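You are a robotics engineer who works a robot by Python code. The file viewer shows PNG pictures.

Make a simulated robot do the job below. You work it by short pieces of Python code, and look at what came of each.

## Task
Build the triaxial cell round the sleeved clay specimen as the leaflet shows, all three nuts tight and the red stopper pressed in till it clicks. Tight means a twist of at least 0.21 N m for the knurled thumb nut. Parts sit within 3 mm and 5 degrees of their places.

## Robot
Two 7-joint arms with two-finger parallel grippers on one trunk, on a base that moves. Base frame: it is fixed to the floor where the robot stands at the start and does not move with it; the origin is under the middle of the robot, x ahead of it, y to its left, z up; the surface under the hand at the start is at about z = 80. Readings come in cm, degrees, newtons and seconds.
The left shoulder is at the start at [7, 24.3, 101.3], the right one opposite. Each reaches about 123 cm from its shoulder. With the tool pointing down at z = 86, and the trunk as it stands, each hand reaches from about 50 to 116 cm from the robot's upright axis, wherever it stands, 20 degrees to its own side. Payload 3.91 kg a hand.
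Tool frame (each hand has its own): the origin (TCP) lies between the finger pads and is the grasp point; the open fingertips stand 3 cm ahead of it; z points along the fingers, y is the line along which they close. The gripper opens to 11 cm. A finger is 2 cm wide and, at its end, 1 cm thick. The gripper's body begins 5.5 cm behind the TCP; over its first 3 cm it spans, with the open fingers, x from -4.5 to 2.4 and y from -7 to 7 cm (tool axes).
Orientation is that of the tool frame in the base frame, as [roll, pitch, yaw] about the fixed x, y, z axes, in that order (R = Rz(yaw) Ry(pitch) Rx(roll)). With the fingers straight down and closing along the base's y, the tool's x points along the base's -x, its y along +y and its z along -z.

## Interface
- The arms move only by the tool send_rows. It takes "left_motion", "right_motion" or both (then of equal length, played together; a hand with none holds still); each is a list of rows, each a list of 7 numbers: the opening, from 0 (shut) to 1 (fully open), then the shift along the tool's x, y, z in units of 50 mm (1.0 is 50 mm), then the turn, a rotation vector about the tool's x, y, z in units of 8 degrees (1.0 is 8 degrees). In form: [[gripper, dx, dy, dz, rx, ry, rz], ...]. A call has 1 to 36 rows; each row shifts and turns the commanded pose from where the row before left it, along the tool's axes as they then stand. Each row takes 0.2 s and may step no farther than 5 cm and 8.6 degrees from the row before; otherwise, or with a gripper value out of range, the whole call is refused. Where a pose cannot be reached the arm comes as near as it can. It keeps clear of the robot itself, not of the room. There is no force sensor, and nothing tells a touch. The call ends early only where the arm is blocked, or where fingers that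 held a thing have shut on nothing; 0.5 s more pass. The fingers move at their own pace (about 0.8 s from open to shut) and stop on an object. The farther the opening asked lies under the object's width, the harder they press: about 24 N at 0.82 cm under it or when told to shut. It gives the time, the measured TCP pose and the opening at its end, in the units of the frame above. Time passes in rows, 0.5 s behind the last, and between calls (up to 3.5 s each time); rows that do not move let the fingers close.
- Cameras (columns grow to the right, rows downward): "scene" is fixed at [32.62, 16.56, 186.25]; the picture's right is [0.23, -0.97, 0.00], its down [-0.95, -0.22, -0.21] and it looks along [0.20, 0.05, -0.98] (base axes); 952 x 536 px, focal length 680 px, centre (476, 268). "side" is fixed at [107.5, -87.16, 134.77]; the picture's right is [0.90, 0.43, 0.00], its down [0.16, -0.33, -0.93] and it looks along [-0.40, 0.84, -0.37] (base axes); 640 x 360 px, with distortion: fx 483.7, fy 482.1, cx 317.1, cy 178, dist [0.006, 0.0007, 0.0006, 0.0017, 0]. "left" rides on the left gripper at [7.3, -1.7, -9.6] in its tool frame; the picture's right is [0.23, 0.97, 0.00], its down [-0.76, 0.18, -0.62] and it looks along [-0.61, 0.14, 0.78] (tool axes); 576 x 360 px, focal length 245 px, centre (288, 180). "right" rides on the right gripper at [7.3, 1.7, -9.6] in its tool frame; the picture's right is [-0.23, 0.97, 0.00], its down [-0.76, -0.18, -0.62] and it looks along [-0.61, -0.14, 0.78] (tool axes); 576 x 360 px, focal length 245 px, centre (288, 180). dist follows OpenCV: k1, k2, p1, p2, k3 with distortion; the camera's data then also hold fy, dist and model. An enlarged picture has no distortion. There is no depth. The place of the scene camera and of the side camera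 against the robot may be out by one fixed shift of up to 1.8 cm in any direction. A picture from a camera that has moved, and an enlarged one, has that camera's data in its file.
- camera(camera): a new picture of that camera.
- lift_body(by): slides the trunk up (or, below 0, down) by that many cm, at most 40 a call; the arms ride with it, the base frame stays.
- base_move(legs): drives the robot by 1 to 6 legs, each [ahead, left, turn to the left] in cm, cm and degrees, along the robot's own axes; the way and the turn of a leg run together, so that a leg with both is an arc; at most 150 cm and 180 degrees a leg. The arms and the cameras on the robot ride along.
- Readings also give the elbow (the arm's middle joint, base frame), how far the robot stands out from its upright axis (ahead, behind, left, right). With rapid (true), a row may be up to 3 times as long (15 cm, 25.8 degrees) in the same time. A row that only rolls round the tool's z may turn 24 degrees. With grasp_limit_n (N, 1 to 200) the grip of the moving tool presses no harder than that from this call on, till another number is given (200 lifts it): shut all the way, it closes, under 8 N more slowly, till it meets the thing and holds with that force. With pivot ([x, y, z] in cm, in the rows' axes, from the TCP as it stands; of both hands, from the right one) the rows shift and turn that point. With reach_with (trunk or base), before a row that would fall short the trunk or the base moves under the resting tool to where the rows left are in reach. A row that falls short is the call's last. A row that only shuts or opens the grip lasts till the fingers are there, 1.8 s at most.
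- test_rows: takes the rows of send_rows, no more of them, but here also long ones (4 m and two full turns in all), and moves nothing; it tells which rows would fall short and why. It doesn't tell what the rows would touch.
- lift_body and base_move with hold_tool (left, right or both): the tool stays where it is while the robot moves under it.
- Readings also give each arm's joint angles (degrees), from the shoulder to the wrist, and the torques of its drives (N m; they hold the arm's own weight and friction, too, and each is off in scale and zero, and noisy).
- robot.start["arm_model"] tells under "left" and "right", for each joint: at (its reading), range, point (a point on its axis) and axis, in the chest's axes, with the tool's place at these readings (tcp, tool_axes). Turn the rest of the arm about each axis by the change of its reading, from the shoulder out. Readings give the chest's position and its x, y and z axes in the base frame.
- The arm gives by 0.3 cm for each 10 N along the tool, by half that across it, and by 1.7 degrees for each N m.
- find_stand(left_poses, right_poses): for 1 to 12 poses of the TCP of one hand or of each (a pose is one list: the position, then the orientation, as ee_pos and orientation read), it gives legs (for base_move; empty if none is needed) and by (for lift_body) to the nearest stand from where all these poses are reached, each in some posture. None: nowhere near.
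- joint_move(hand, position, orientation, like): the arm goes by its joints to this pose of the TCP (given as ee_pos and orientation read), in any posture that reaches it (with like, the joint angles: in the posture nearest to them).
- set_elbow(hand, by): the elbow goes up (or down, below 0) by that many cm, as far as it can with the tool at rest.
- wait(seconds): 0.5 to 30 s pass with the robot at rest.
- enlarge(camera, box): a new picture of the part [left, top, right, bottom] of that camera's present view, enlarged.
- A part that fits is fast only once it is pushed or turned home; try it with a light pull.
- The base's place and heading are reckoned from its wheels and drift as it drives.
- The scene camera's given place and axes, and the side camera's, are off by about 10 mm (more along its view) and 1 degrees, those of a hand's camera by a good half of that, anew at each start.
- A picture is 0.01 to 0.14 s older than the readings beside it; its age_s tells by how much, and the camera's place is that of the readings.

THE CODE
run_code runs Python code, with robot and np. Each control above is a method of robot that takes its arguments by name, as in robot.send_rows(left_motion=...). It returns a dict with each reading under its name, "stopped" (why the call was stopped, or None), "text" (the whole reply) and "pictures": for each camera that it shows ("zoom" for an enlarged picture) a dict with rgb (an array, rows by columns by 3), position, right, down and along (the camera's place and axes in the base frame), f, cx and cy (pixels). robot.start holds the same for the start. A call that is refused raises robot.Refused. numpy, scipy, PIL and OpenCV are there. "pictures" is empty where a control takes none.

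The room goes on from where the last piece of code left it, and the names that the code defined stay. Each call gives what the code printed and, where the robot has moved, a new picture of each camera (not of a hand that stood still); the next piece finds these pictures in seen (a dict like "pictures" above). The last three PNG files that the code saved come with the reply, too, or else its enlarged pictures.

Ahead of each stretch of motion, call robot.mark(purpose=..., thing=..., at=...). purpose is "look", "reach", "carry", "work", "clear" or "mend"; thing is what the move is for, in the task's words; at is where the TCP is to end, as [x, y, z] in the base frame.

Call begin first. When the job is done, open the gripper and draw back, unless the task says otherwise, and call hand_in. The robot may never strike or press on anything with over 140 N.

Request:
begin()

```text
The code runs in /workdir/runs/start0.
time_s: 0.0
left_ee_pos: [63.8, 50.55, 109.83]
left_orientation: [-180.0, -0.2, 179.9]
left_width: 11.01
left_joint angles: [104.7, 73.1, -75.5, 107.5, 103.3, -115.4, 37.9]
left_joint torques: [31.95, -10.09, 18.74, -5.38, 0.08, -0.05, 0.15]
left_elbow: [25.27, 74.97, 107.12]
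right_ee_pos: [71.96, -9.8, 114.8]
right_orientation: [-179.9, 0.0, -180.0]
right_width: 11.0
right_joint angles: [101.6, 33.4, -68.5, 99.1, -75.1, 115.2, -109.1]
right_joint torques: [64.86, -1.99, 15.58, -7.54, 0.83, -0.09, 0.18]
right_elbow: [52.78, -50.84, 111.96]
trunk travel left (down, up): [-45.8, 48.2]
robot x, y, heading: [0.08, -0.13, -0.3]
stands out: [77.7, 27.0, 83.9, 60.1]
chest position: [0.94, 0.31, 101.34]
chest axes: [[1.0, 0.0, -0.0088], [0.0, 1.0, -0.0026], [0.0088, 0.0026, 1.0]]
at 0 s; pictures: scene, right, left, side
```

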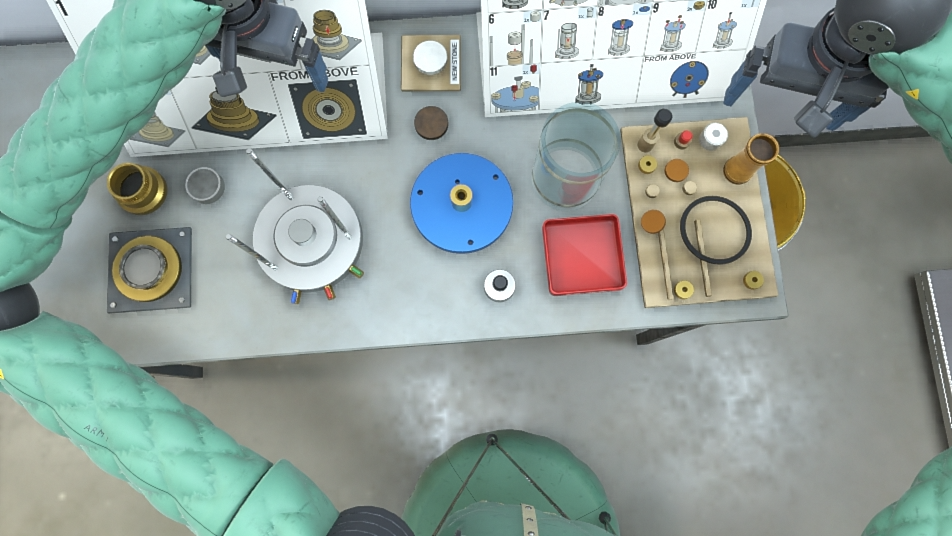

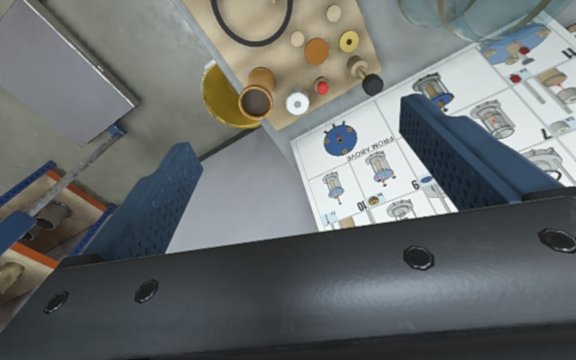

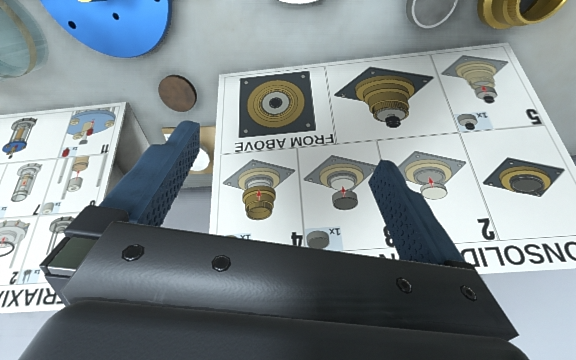

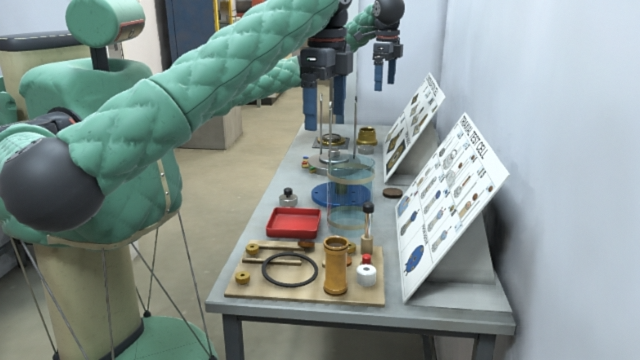

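```python
from PIL import Image
import cv2
def save(p,name,scale=1):
    im=Image.fromarray(np.asarray(p['rgb']).astype(np.uint8))
    if scale!=1: im=im.resize((int(im.width*scale),int(im.height*scale)),Image.LANCZOS)
    im.save(name)
def zoom(cam,box,name):
    r=robot.enlarge(camera=cam,box=box)
    p=r['pictures']['zoom']
    save(p,name)
    print(name,p['rgb'].shape,{k:v for k,v in p.items() if k!='rgb'})
    return p
z1=zoom('scene',[470,0,770,130],'a.png')
z2=zoom('side',[380,100,520,310],'b.png')
z3=zoom('right',[280,0,576,240],'c.png')
print(robot.start.keys())
print(robot.start['arm_model'])
```

```text
a.png (536, 952, 3) {'position': array([ 32.62,  16.56, 186.25]), 'right': array([ 0.226 , -0.9741,  0.    ]), 'down': array([-0.9533, -0.2211, -0.2058]), 'along': array([ 0.2005,  0.0465, -0.9786]), 'f': 2157.1, 'cx': 19.0, 'cy': 850.5, 'age_s': 0.086}
b.png (358, 640, 3) {'position': array([107.5 , -87.16, 134.77]), 'right': array([0.9018, 0.4321, 0.    ]), 'down': array([ 0.1591, -0.332 , -0.9298]), 'along': array([-0.4017,  0.8385, -0.3682]), 'f': 823.7, 'cx': 94.3, 'cy': 133.1, 'age_s': 0.084}
c.png (360, 576, 3) {'position': array([ 64.62,  -7.99, 124.31]), 'right': array([ 0.2271,  0.9739, -0.0011]), 'down': array([ 0.7631, -0.1773,  0.6215]), 'along': array([ 0.605 , -0.1419, -0.7834]), 'f': 366.9, 'cx': 144.0, 'cy': 270.0, 'age_s': 0.046}
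dict_keys(['stopped', 'text', 'time_s', 'left_ee_pos', 'left_orientation', 'left_width', 'left_joint angles', 'left_joint torques', 'left_elbow', 'right_ee_pos', 'right_orientation', 'right_width', 'right_joint angles', 'right_joint torques', 'right_elbow', 'trunk travel left (down, up)', 'robot x, y, heading', 'stands out', 'chest position', 'chest axes', 'pictures', 'arm_model'])
{'left': {'at': [104.75, 73.1, -75.47, 107.46, 103.35, -115.45, 37.9], 'range': [[-66.0, 170.0], [-23.0, 147.0], [-147.0, 147.0], [2.0, 144.0], [-164.0, 164.0], [-115.0, 115.0], [-172.0, 172.0]], 'point': [[6.11, 15.33, 0.17], [6.11, 23.99, 0.19], [10.66, 39.51, 1.47], [24.35, 74.68, 6.26], [37.53, 68.86, 14.09], [61.47, 49.96, 28.99], [61.56, 49.98, 23.49]], 'axis': [[0.0, -1.0, -0.0026], [-0.2631, -0.0025, 0.9648], [-0.2804, -0.9566, -0.0789], [0.4862, -0.0707, -0.871], [-0.7053, 0.5567, -0.4389], [-0.6142, -0.789, -0.0138], [-0.0166, -0.0045, 0.9999]], 'slides': [False, False, False, False, False, False, False], 'tcp': [61.79, 50.04, 9.99], 'tool_axes': [[-0.9999, 0.0, -0.0166], [-0.0001, 1.0, 0.0045], [0.0166, 0.0045, -0.9999]]}, 'right': {'at': [101.61, 33.37, -68.49, 99.1, -75.1, 115.23, -109.11], 'range': [[-66.0, 170.0], [-23.0, 147.0], [-147.0, 147.0], [2.0, 144.0], [-164.0, 164.0], [-115.0, 115.0], [-172.0, 172.0]], 'point': [[6.11, -15.85, 0.09], [6.11, -24.51, 0.07], [19.36, -33.44, 2.89], [51.84, -51.4, 11.2], [59.7, -39.33, 19.05], [69.5, -10.37, 33.8], [69.59, -10.35, 28.3]], 'axis': [[0.0, -1.0, -0.0026], [0.2098, 0.0025, -0.9777], [0.8166, -0.5504, 0.1738], [-0.3924, -0.3085, 0.8665], [0.2888, 0.8531, 0.4345], [-0.9448, 0.3273, -0.0145], [0.0167, 0.0038, -0.9999]], 'slides': [False, False, False, False, False, False, False], 'tcp': [69.82, -10.3, 14.81], 'tool_axes': [[-0.9999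, 0.0, -0.0167], [-0.0001, 1.0, 0.0038], [0.0167, 0.0038, -0.9999]]}}
at 0 s; pictures: a.png, b.png, c.png
```

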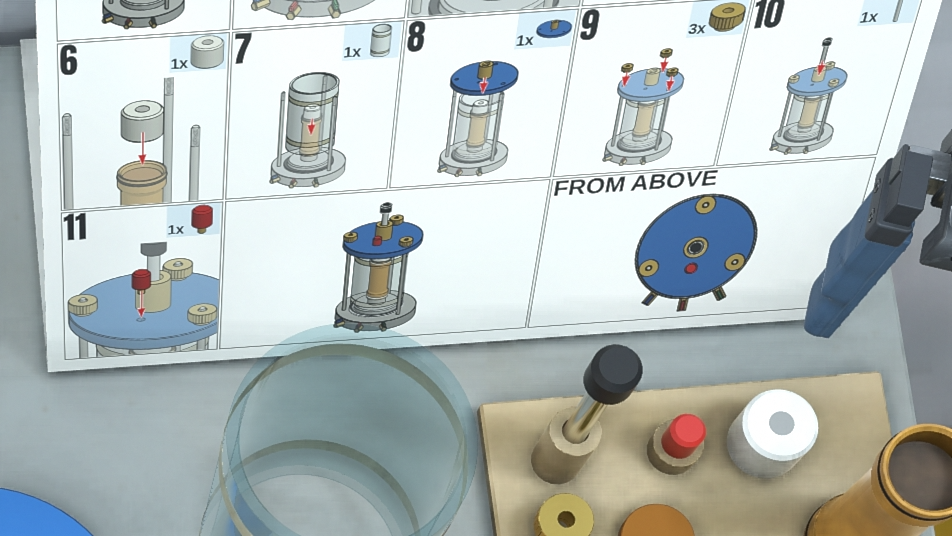

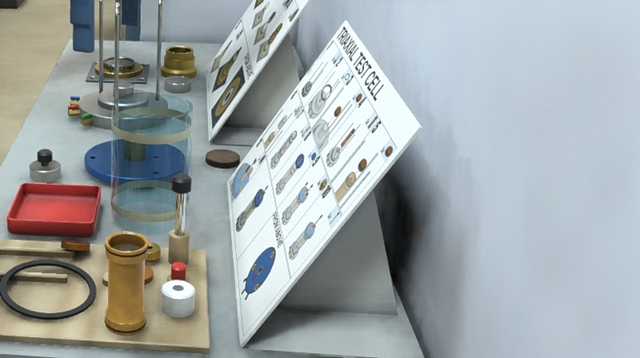

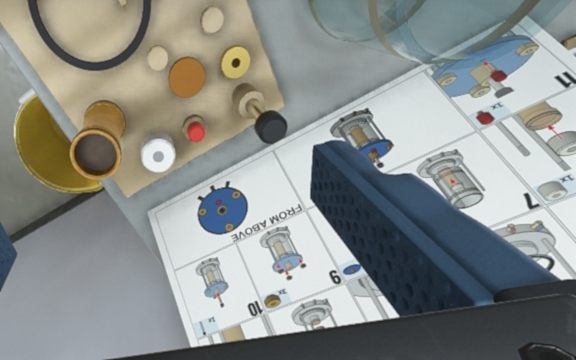

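```python
z1=zoom('side',[425,110,515,170],'a.png')
z2=zoom('side',[425,150,515,210],'b.png')
z3=zoom('side',[415,185,505,245],'c.png')
```

```text
a.png (358, 640, 3) {'position': array([107.5 , -87.16, 134.77]), 'right': array([0.9018, 0.4321, 0.    ]), 'down': array([ 0.1591, -0.332 , -0.9298]), 'along': array([-0.4017,  0.8385, -0.3682]), 'f': 2881.6, 'cx': -588.7, 'cy': 406.1, 'age_s': 0.084}
b.png (358, 640, 3) {'position': array([107.5 , -87.16, 134.77]), 'right': array([0.9018, 0.4321, 0.    ]), 'down': array([ 0.1591, -0.332 , -0.9298]), 'along': array([-0.4017,  0.8385, -0.3682]), 'f': 2881.6, 'cx': -588.7, 'cy': 167.4, 'age_s': 0.084}
c.png (358, 640, 3) {'position': array([107.5 , -87.16, 134.77]), 'right': array([0.9018, 0.4321, 0.    ]), 'down': array([ 0.1591, -0.332 , -0.9298]), 'along': array([-0.4017,  0.8385, -0.3682]), 'f': 2881.6, 'cx': -529.4, 'cy': -41.5, 'age_s': 0.084}
at 0 s; pictures: a.png, b.png, c.png
```

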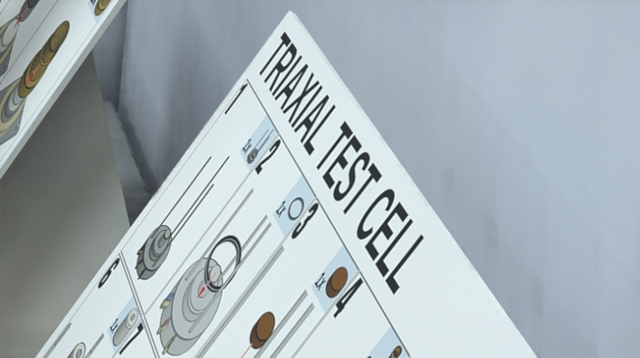

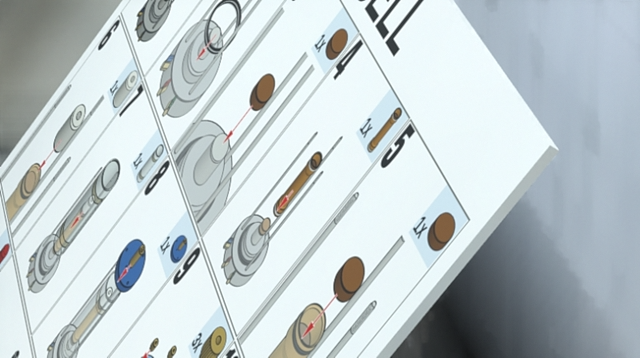

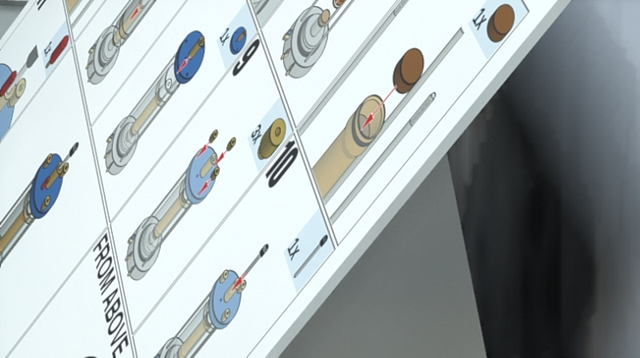

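```python
def mosaic(cam,box,sc=6):
    W,H={'side':(640,360),'scene':(952,536),'left':(576,360),'right':(576,360)}[cam]
    w,h=W/sc,H/sc
    tiles=[]
    xs=np.arange(box[0],box[2],w*0.9); ys=np.arange(box[1],box[3],h*0.9)
    for x in xs:
        for y in ys:
            x0=min(x,W-w); y0=min(y,H-h)
            p=robot.enlarge(camera=cam,box=[float(x0),float(y0),float(x0+w),float(y0+h)])['pictures']['zoom']
            tiles.append(p)
    f0={'side':483,'scene':680,'left':245,'right':245}[cam]
    c0={'side':(317.1,178),'scene':(476,268),'left':(288,180),'right':(288,180)}[cam]
    f=f0*sc; cx=(c0[0]-box[0])*sc; cy=(c0[1]-box[1])*sc
    OW,OH=int((box[2]-box[0])*sc),int((box[3]-box[1])*sc)
    out=np.zeros((OH,OW,3),np.uint8)
    for p in tiles:
        s=f/p['f']
        M=np.array([[s,0,cx-s*p['cx']],[0,s,cy-s*p['cy']]])
        rgb=np.asarray(p['rgb']).astype(np.uint8)
        im=cv2.warpAffine(rgb,M,(OW,OH),flags=cv2.INTER_CUBIC)
        m=np.zeros(rgb.shape[:2],np.uint8); m[2:-2,2:-2]=255
        m=cv2.warpAffine(m,M,(OW,OH),flags=cv2.INTER_NEAREST)
        out[m>0]=im[m>0]
    q=dict(tiles[0]); q.update(rgb=out,f=f,cx=cx,cy=cy)
    return q
ms=mosaic('side',[390,105,515,310])
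save(ms,'a.png')
src=np.float32([[465,112],[509,175],[404,303],[398,204]])
src=(src-[390,105])*6
dst=np.float32([[30,30],[1230,30],[1230,930],[30,930]])
Hm=cv2.getPerspectiveTransform(src.astype(np.float32),dst)
Image.fromarray(cv2.warpPerspective(ms['rgb'],Hm,(1260,960),flags=cv2.INTER_CUBIC)).save('b.png')
```

```text
at 0 s; pictures: a.png, b.png
```

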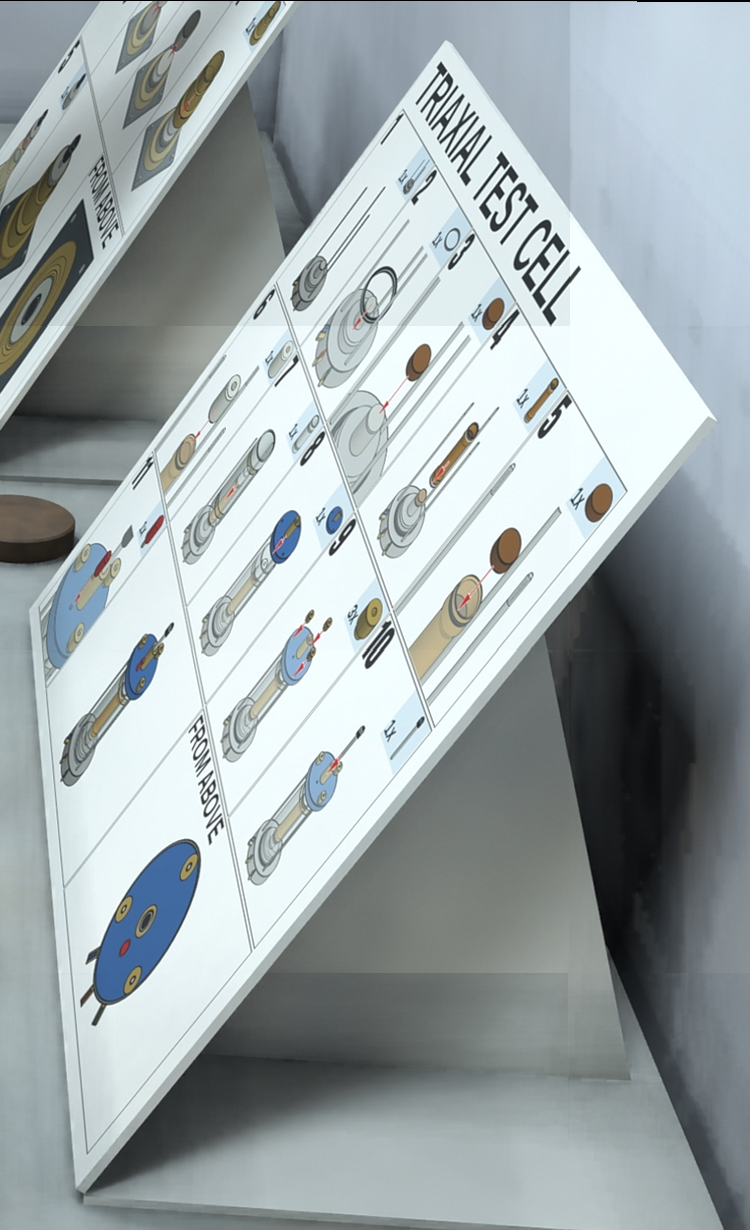

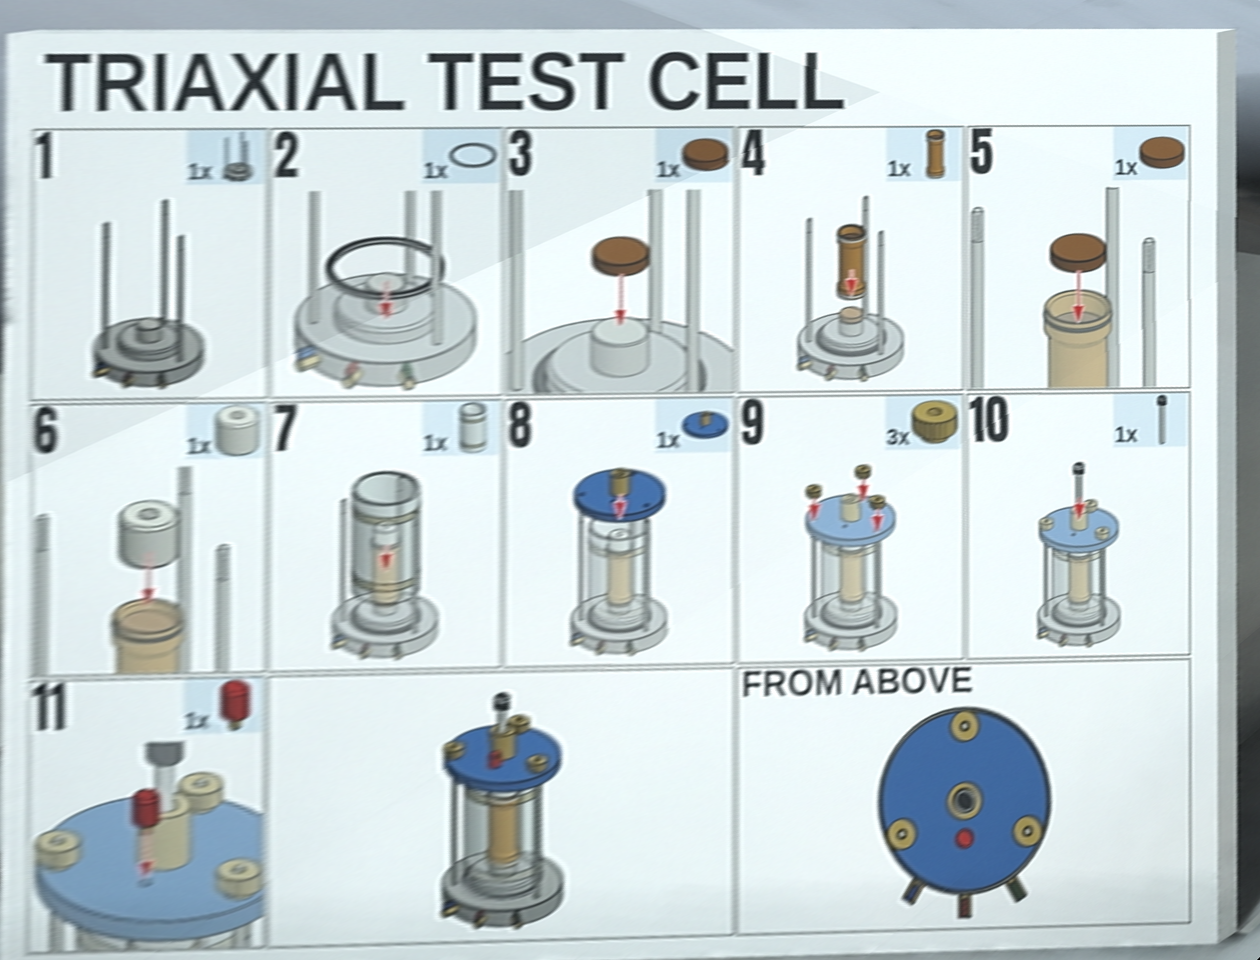

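```python
S_tray=mosaic('scene',[610,95,810,315])
save(S_tray,'a.png')
S_base=mosaic('scene',[210,135,390,315])
save(S_base,'b.png')
S_mid=mosaic('scene',[400,90,640,310])
save(S_mid,'c.png')
```

```text
at 0 s; pictures: a.png, b.png, c.png
```

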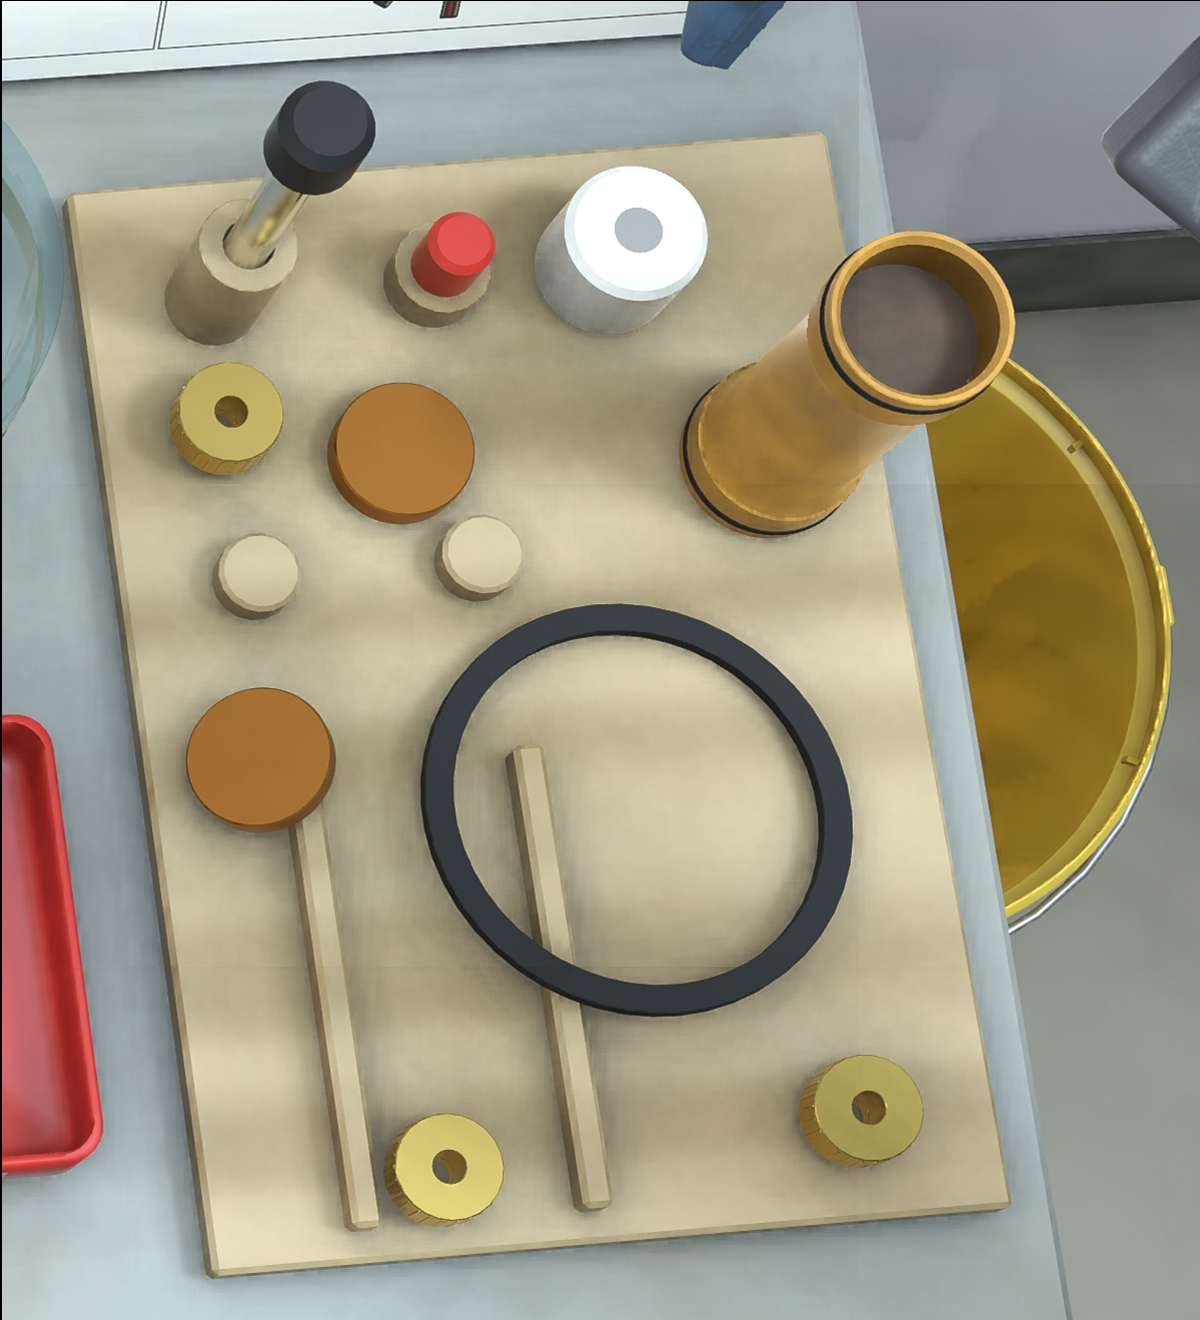

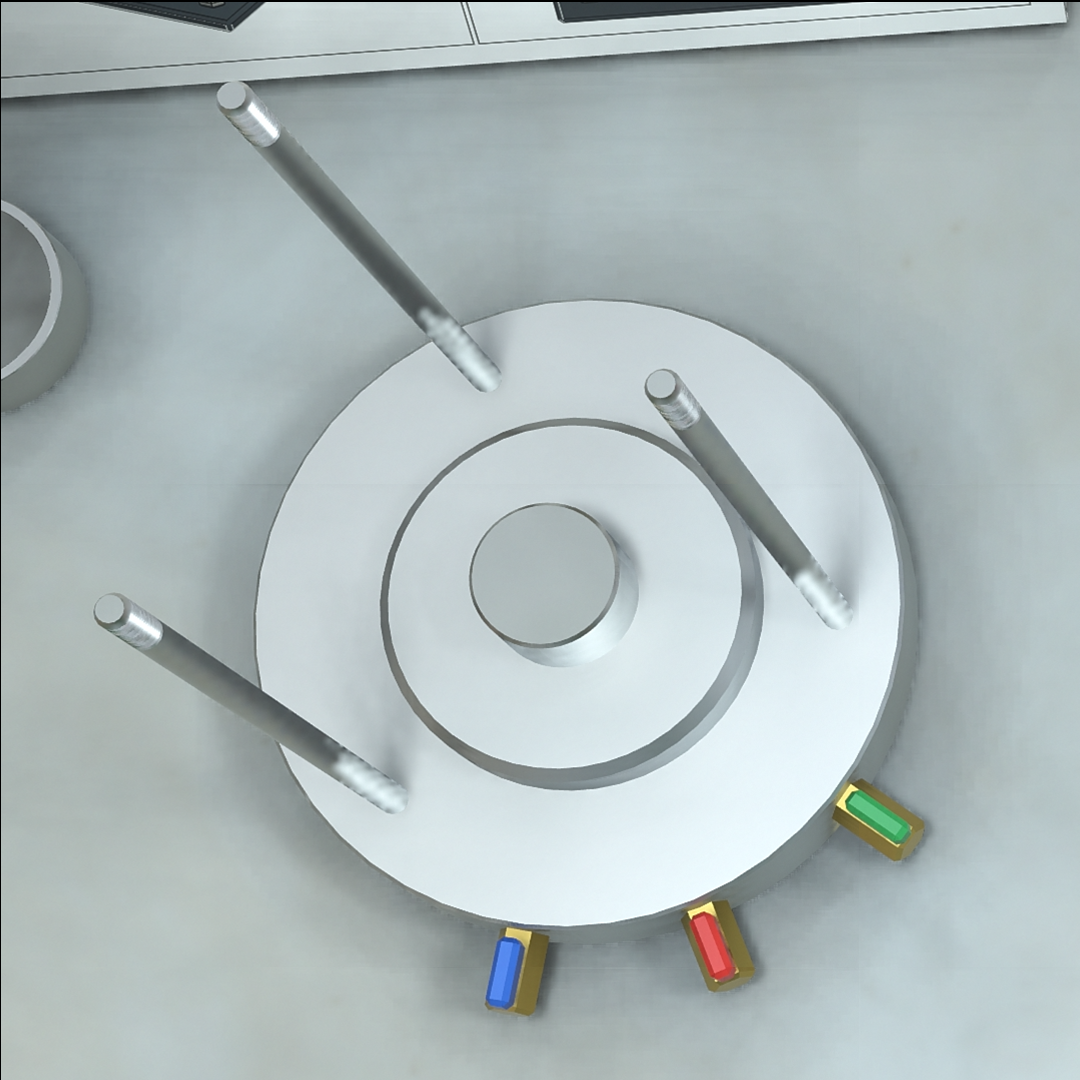

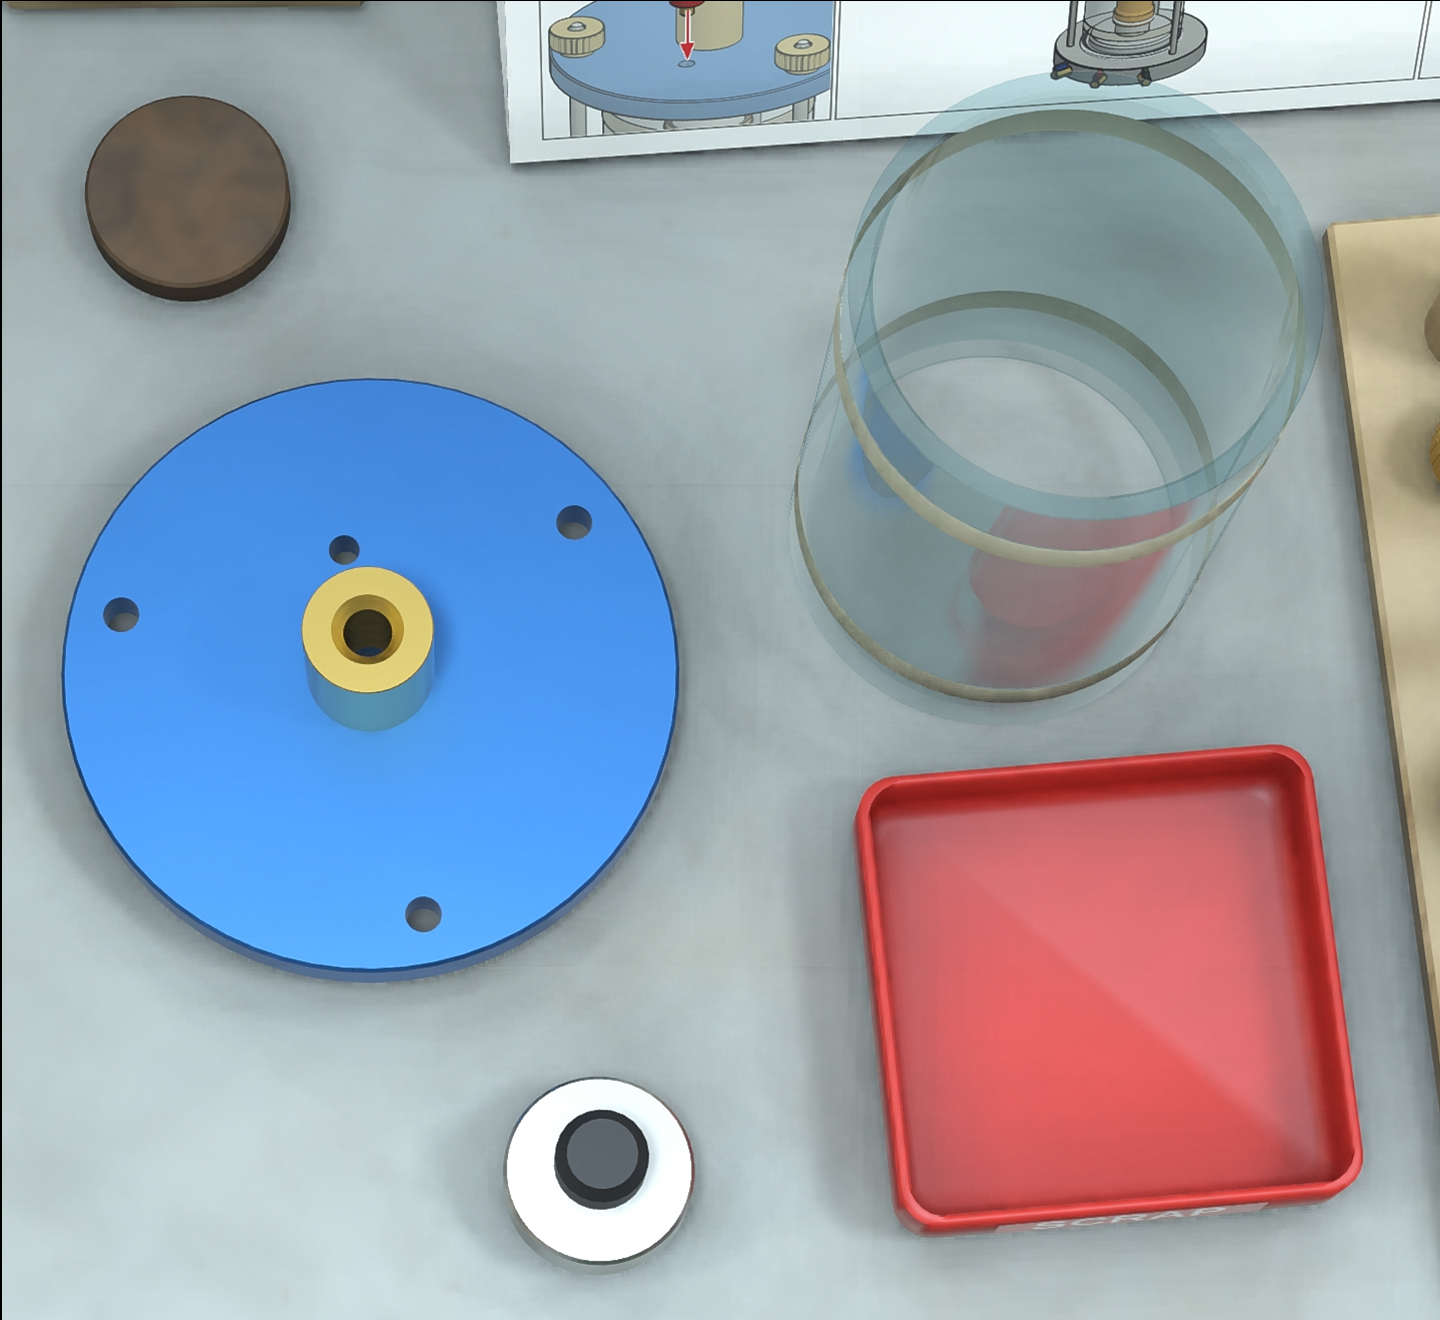

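```python
D_tray=mosaic('side',[215,190,395,315])
save(D_tray,'a.png')
D_base=mosaic('side',[280,60,400,240])
save(D_base,'b.png')
R_tray=mosaic('right',[190,0,400,135])
save(R_tray,'c.png')
```

```text
at 0 s; pictures: a.png, b.png, c.png
```

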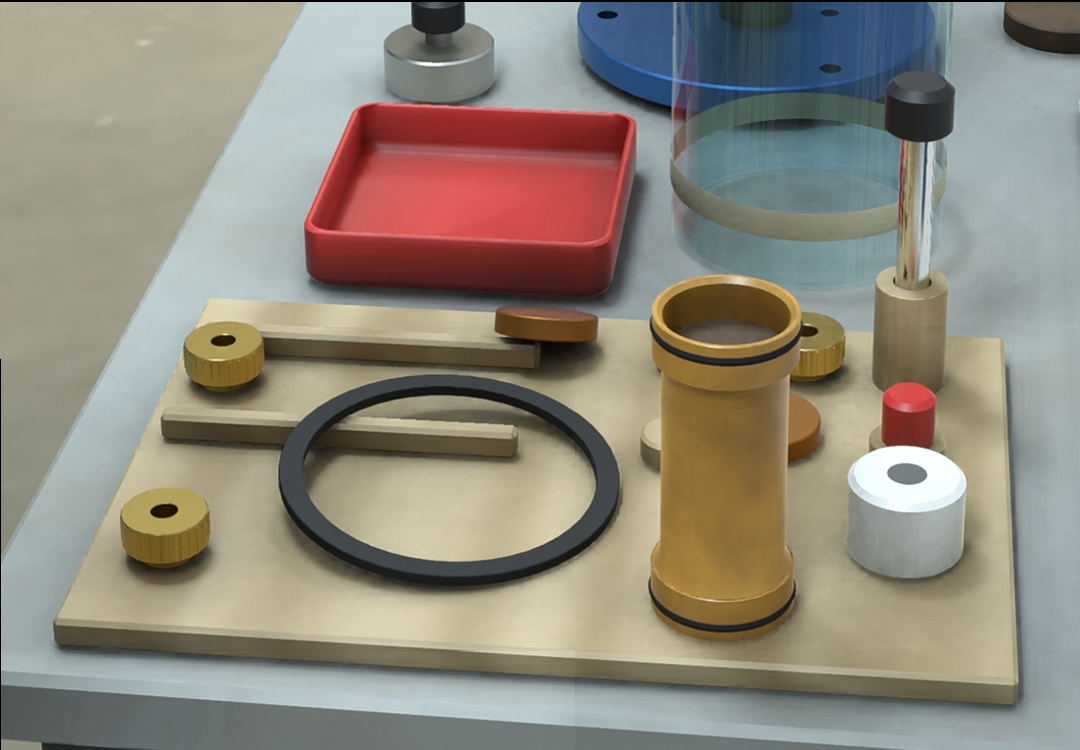

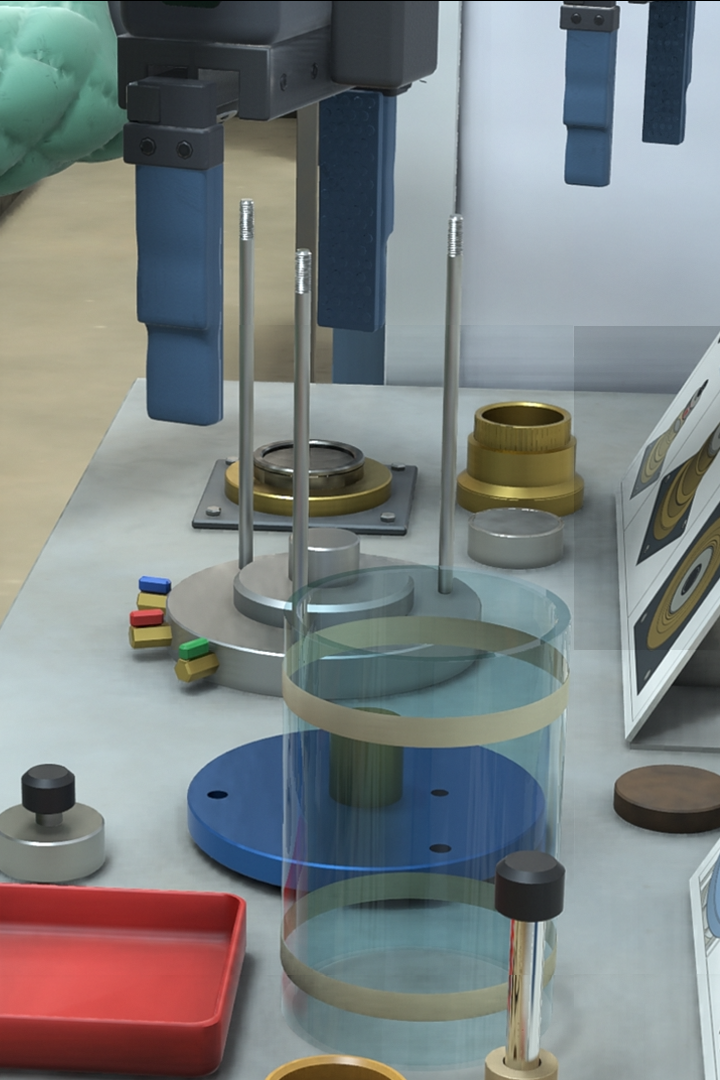

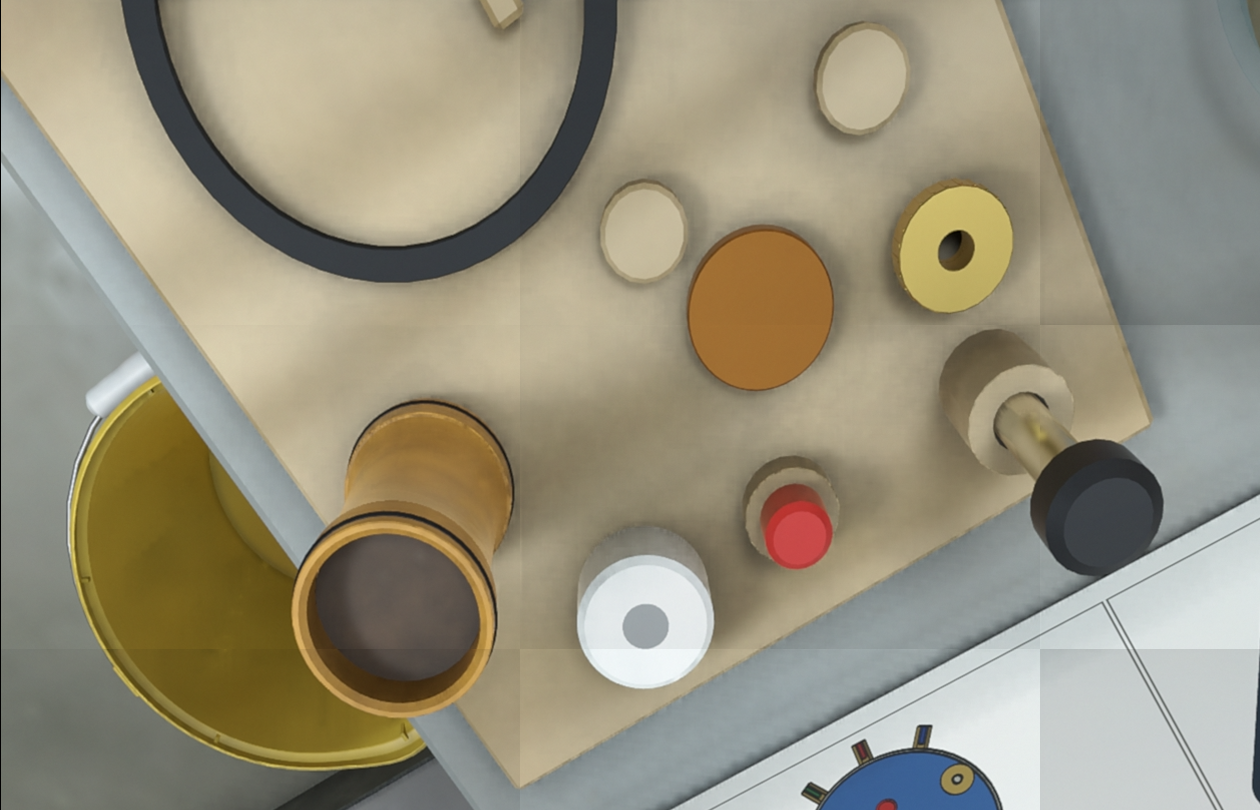

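```python
L0=mosaic('left',[0,0,576,270],sc=3)
save(L0,'a.png')
R0=mosaic('right',[0,0,576,290],sc=3)
save(R0,'b.png')
S_all=mosaic('scene',[60,0,900,380],sc=6)
D_all=mosaic('side',[195,0,530,345],sc=6)
Image.fromarray(S_all['rgb'][0:900,(700-60)*6:]).save('c.png')
```

```text
at 0 s; pictures: a.png, b.png, c.png
```

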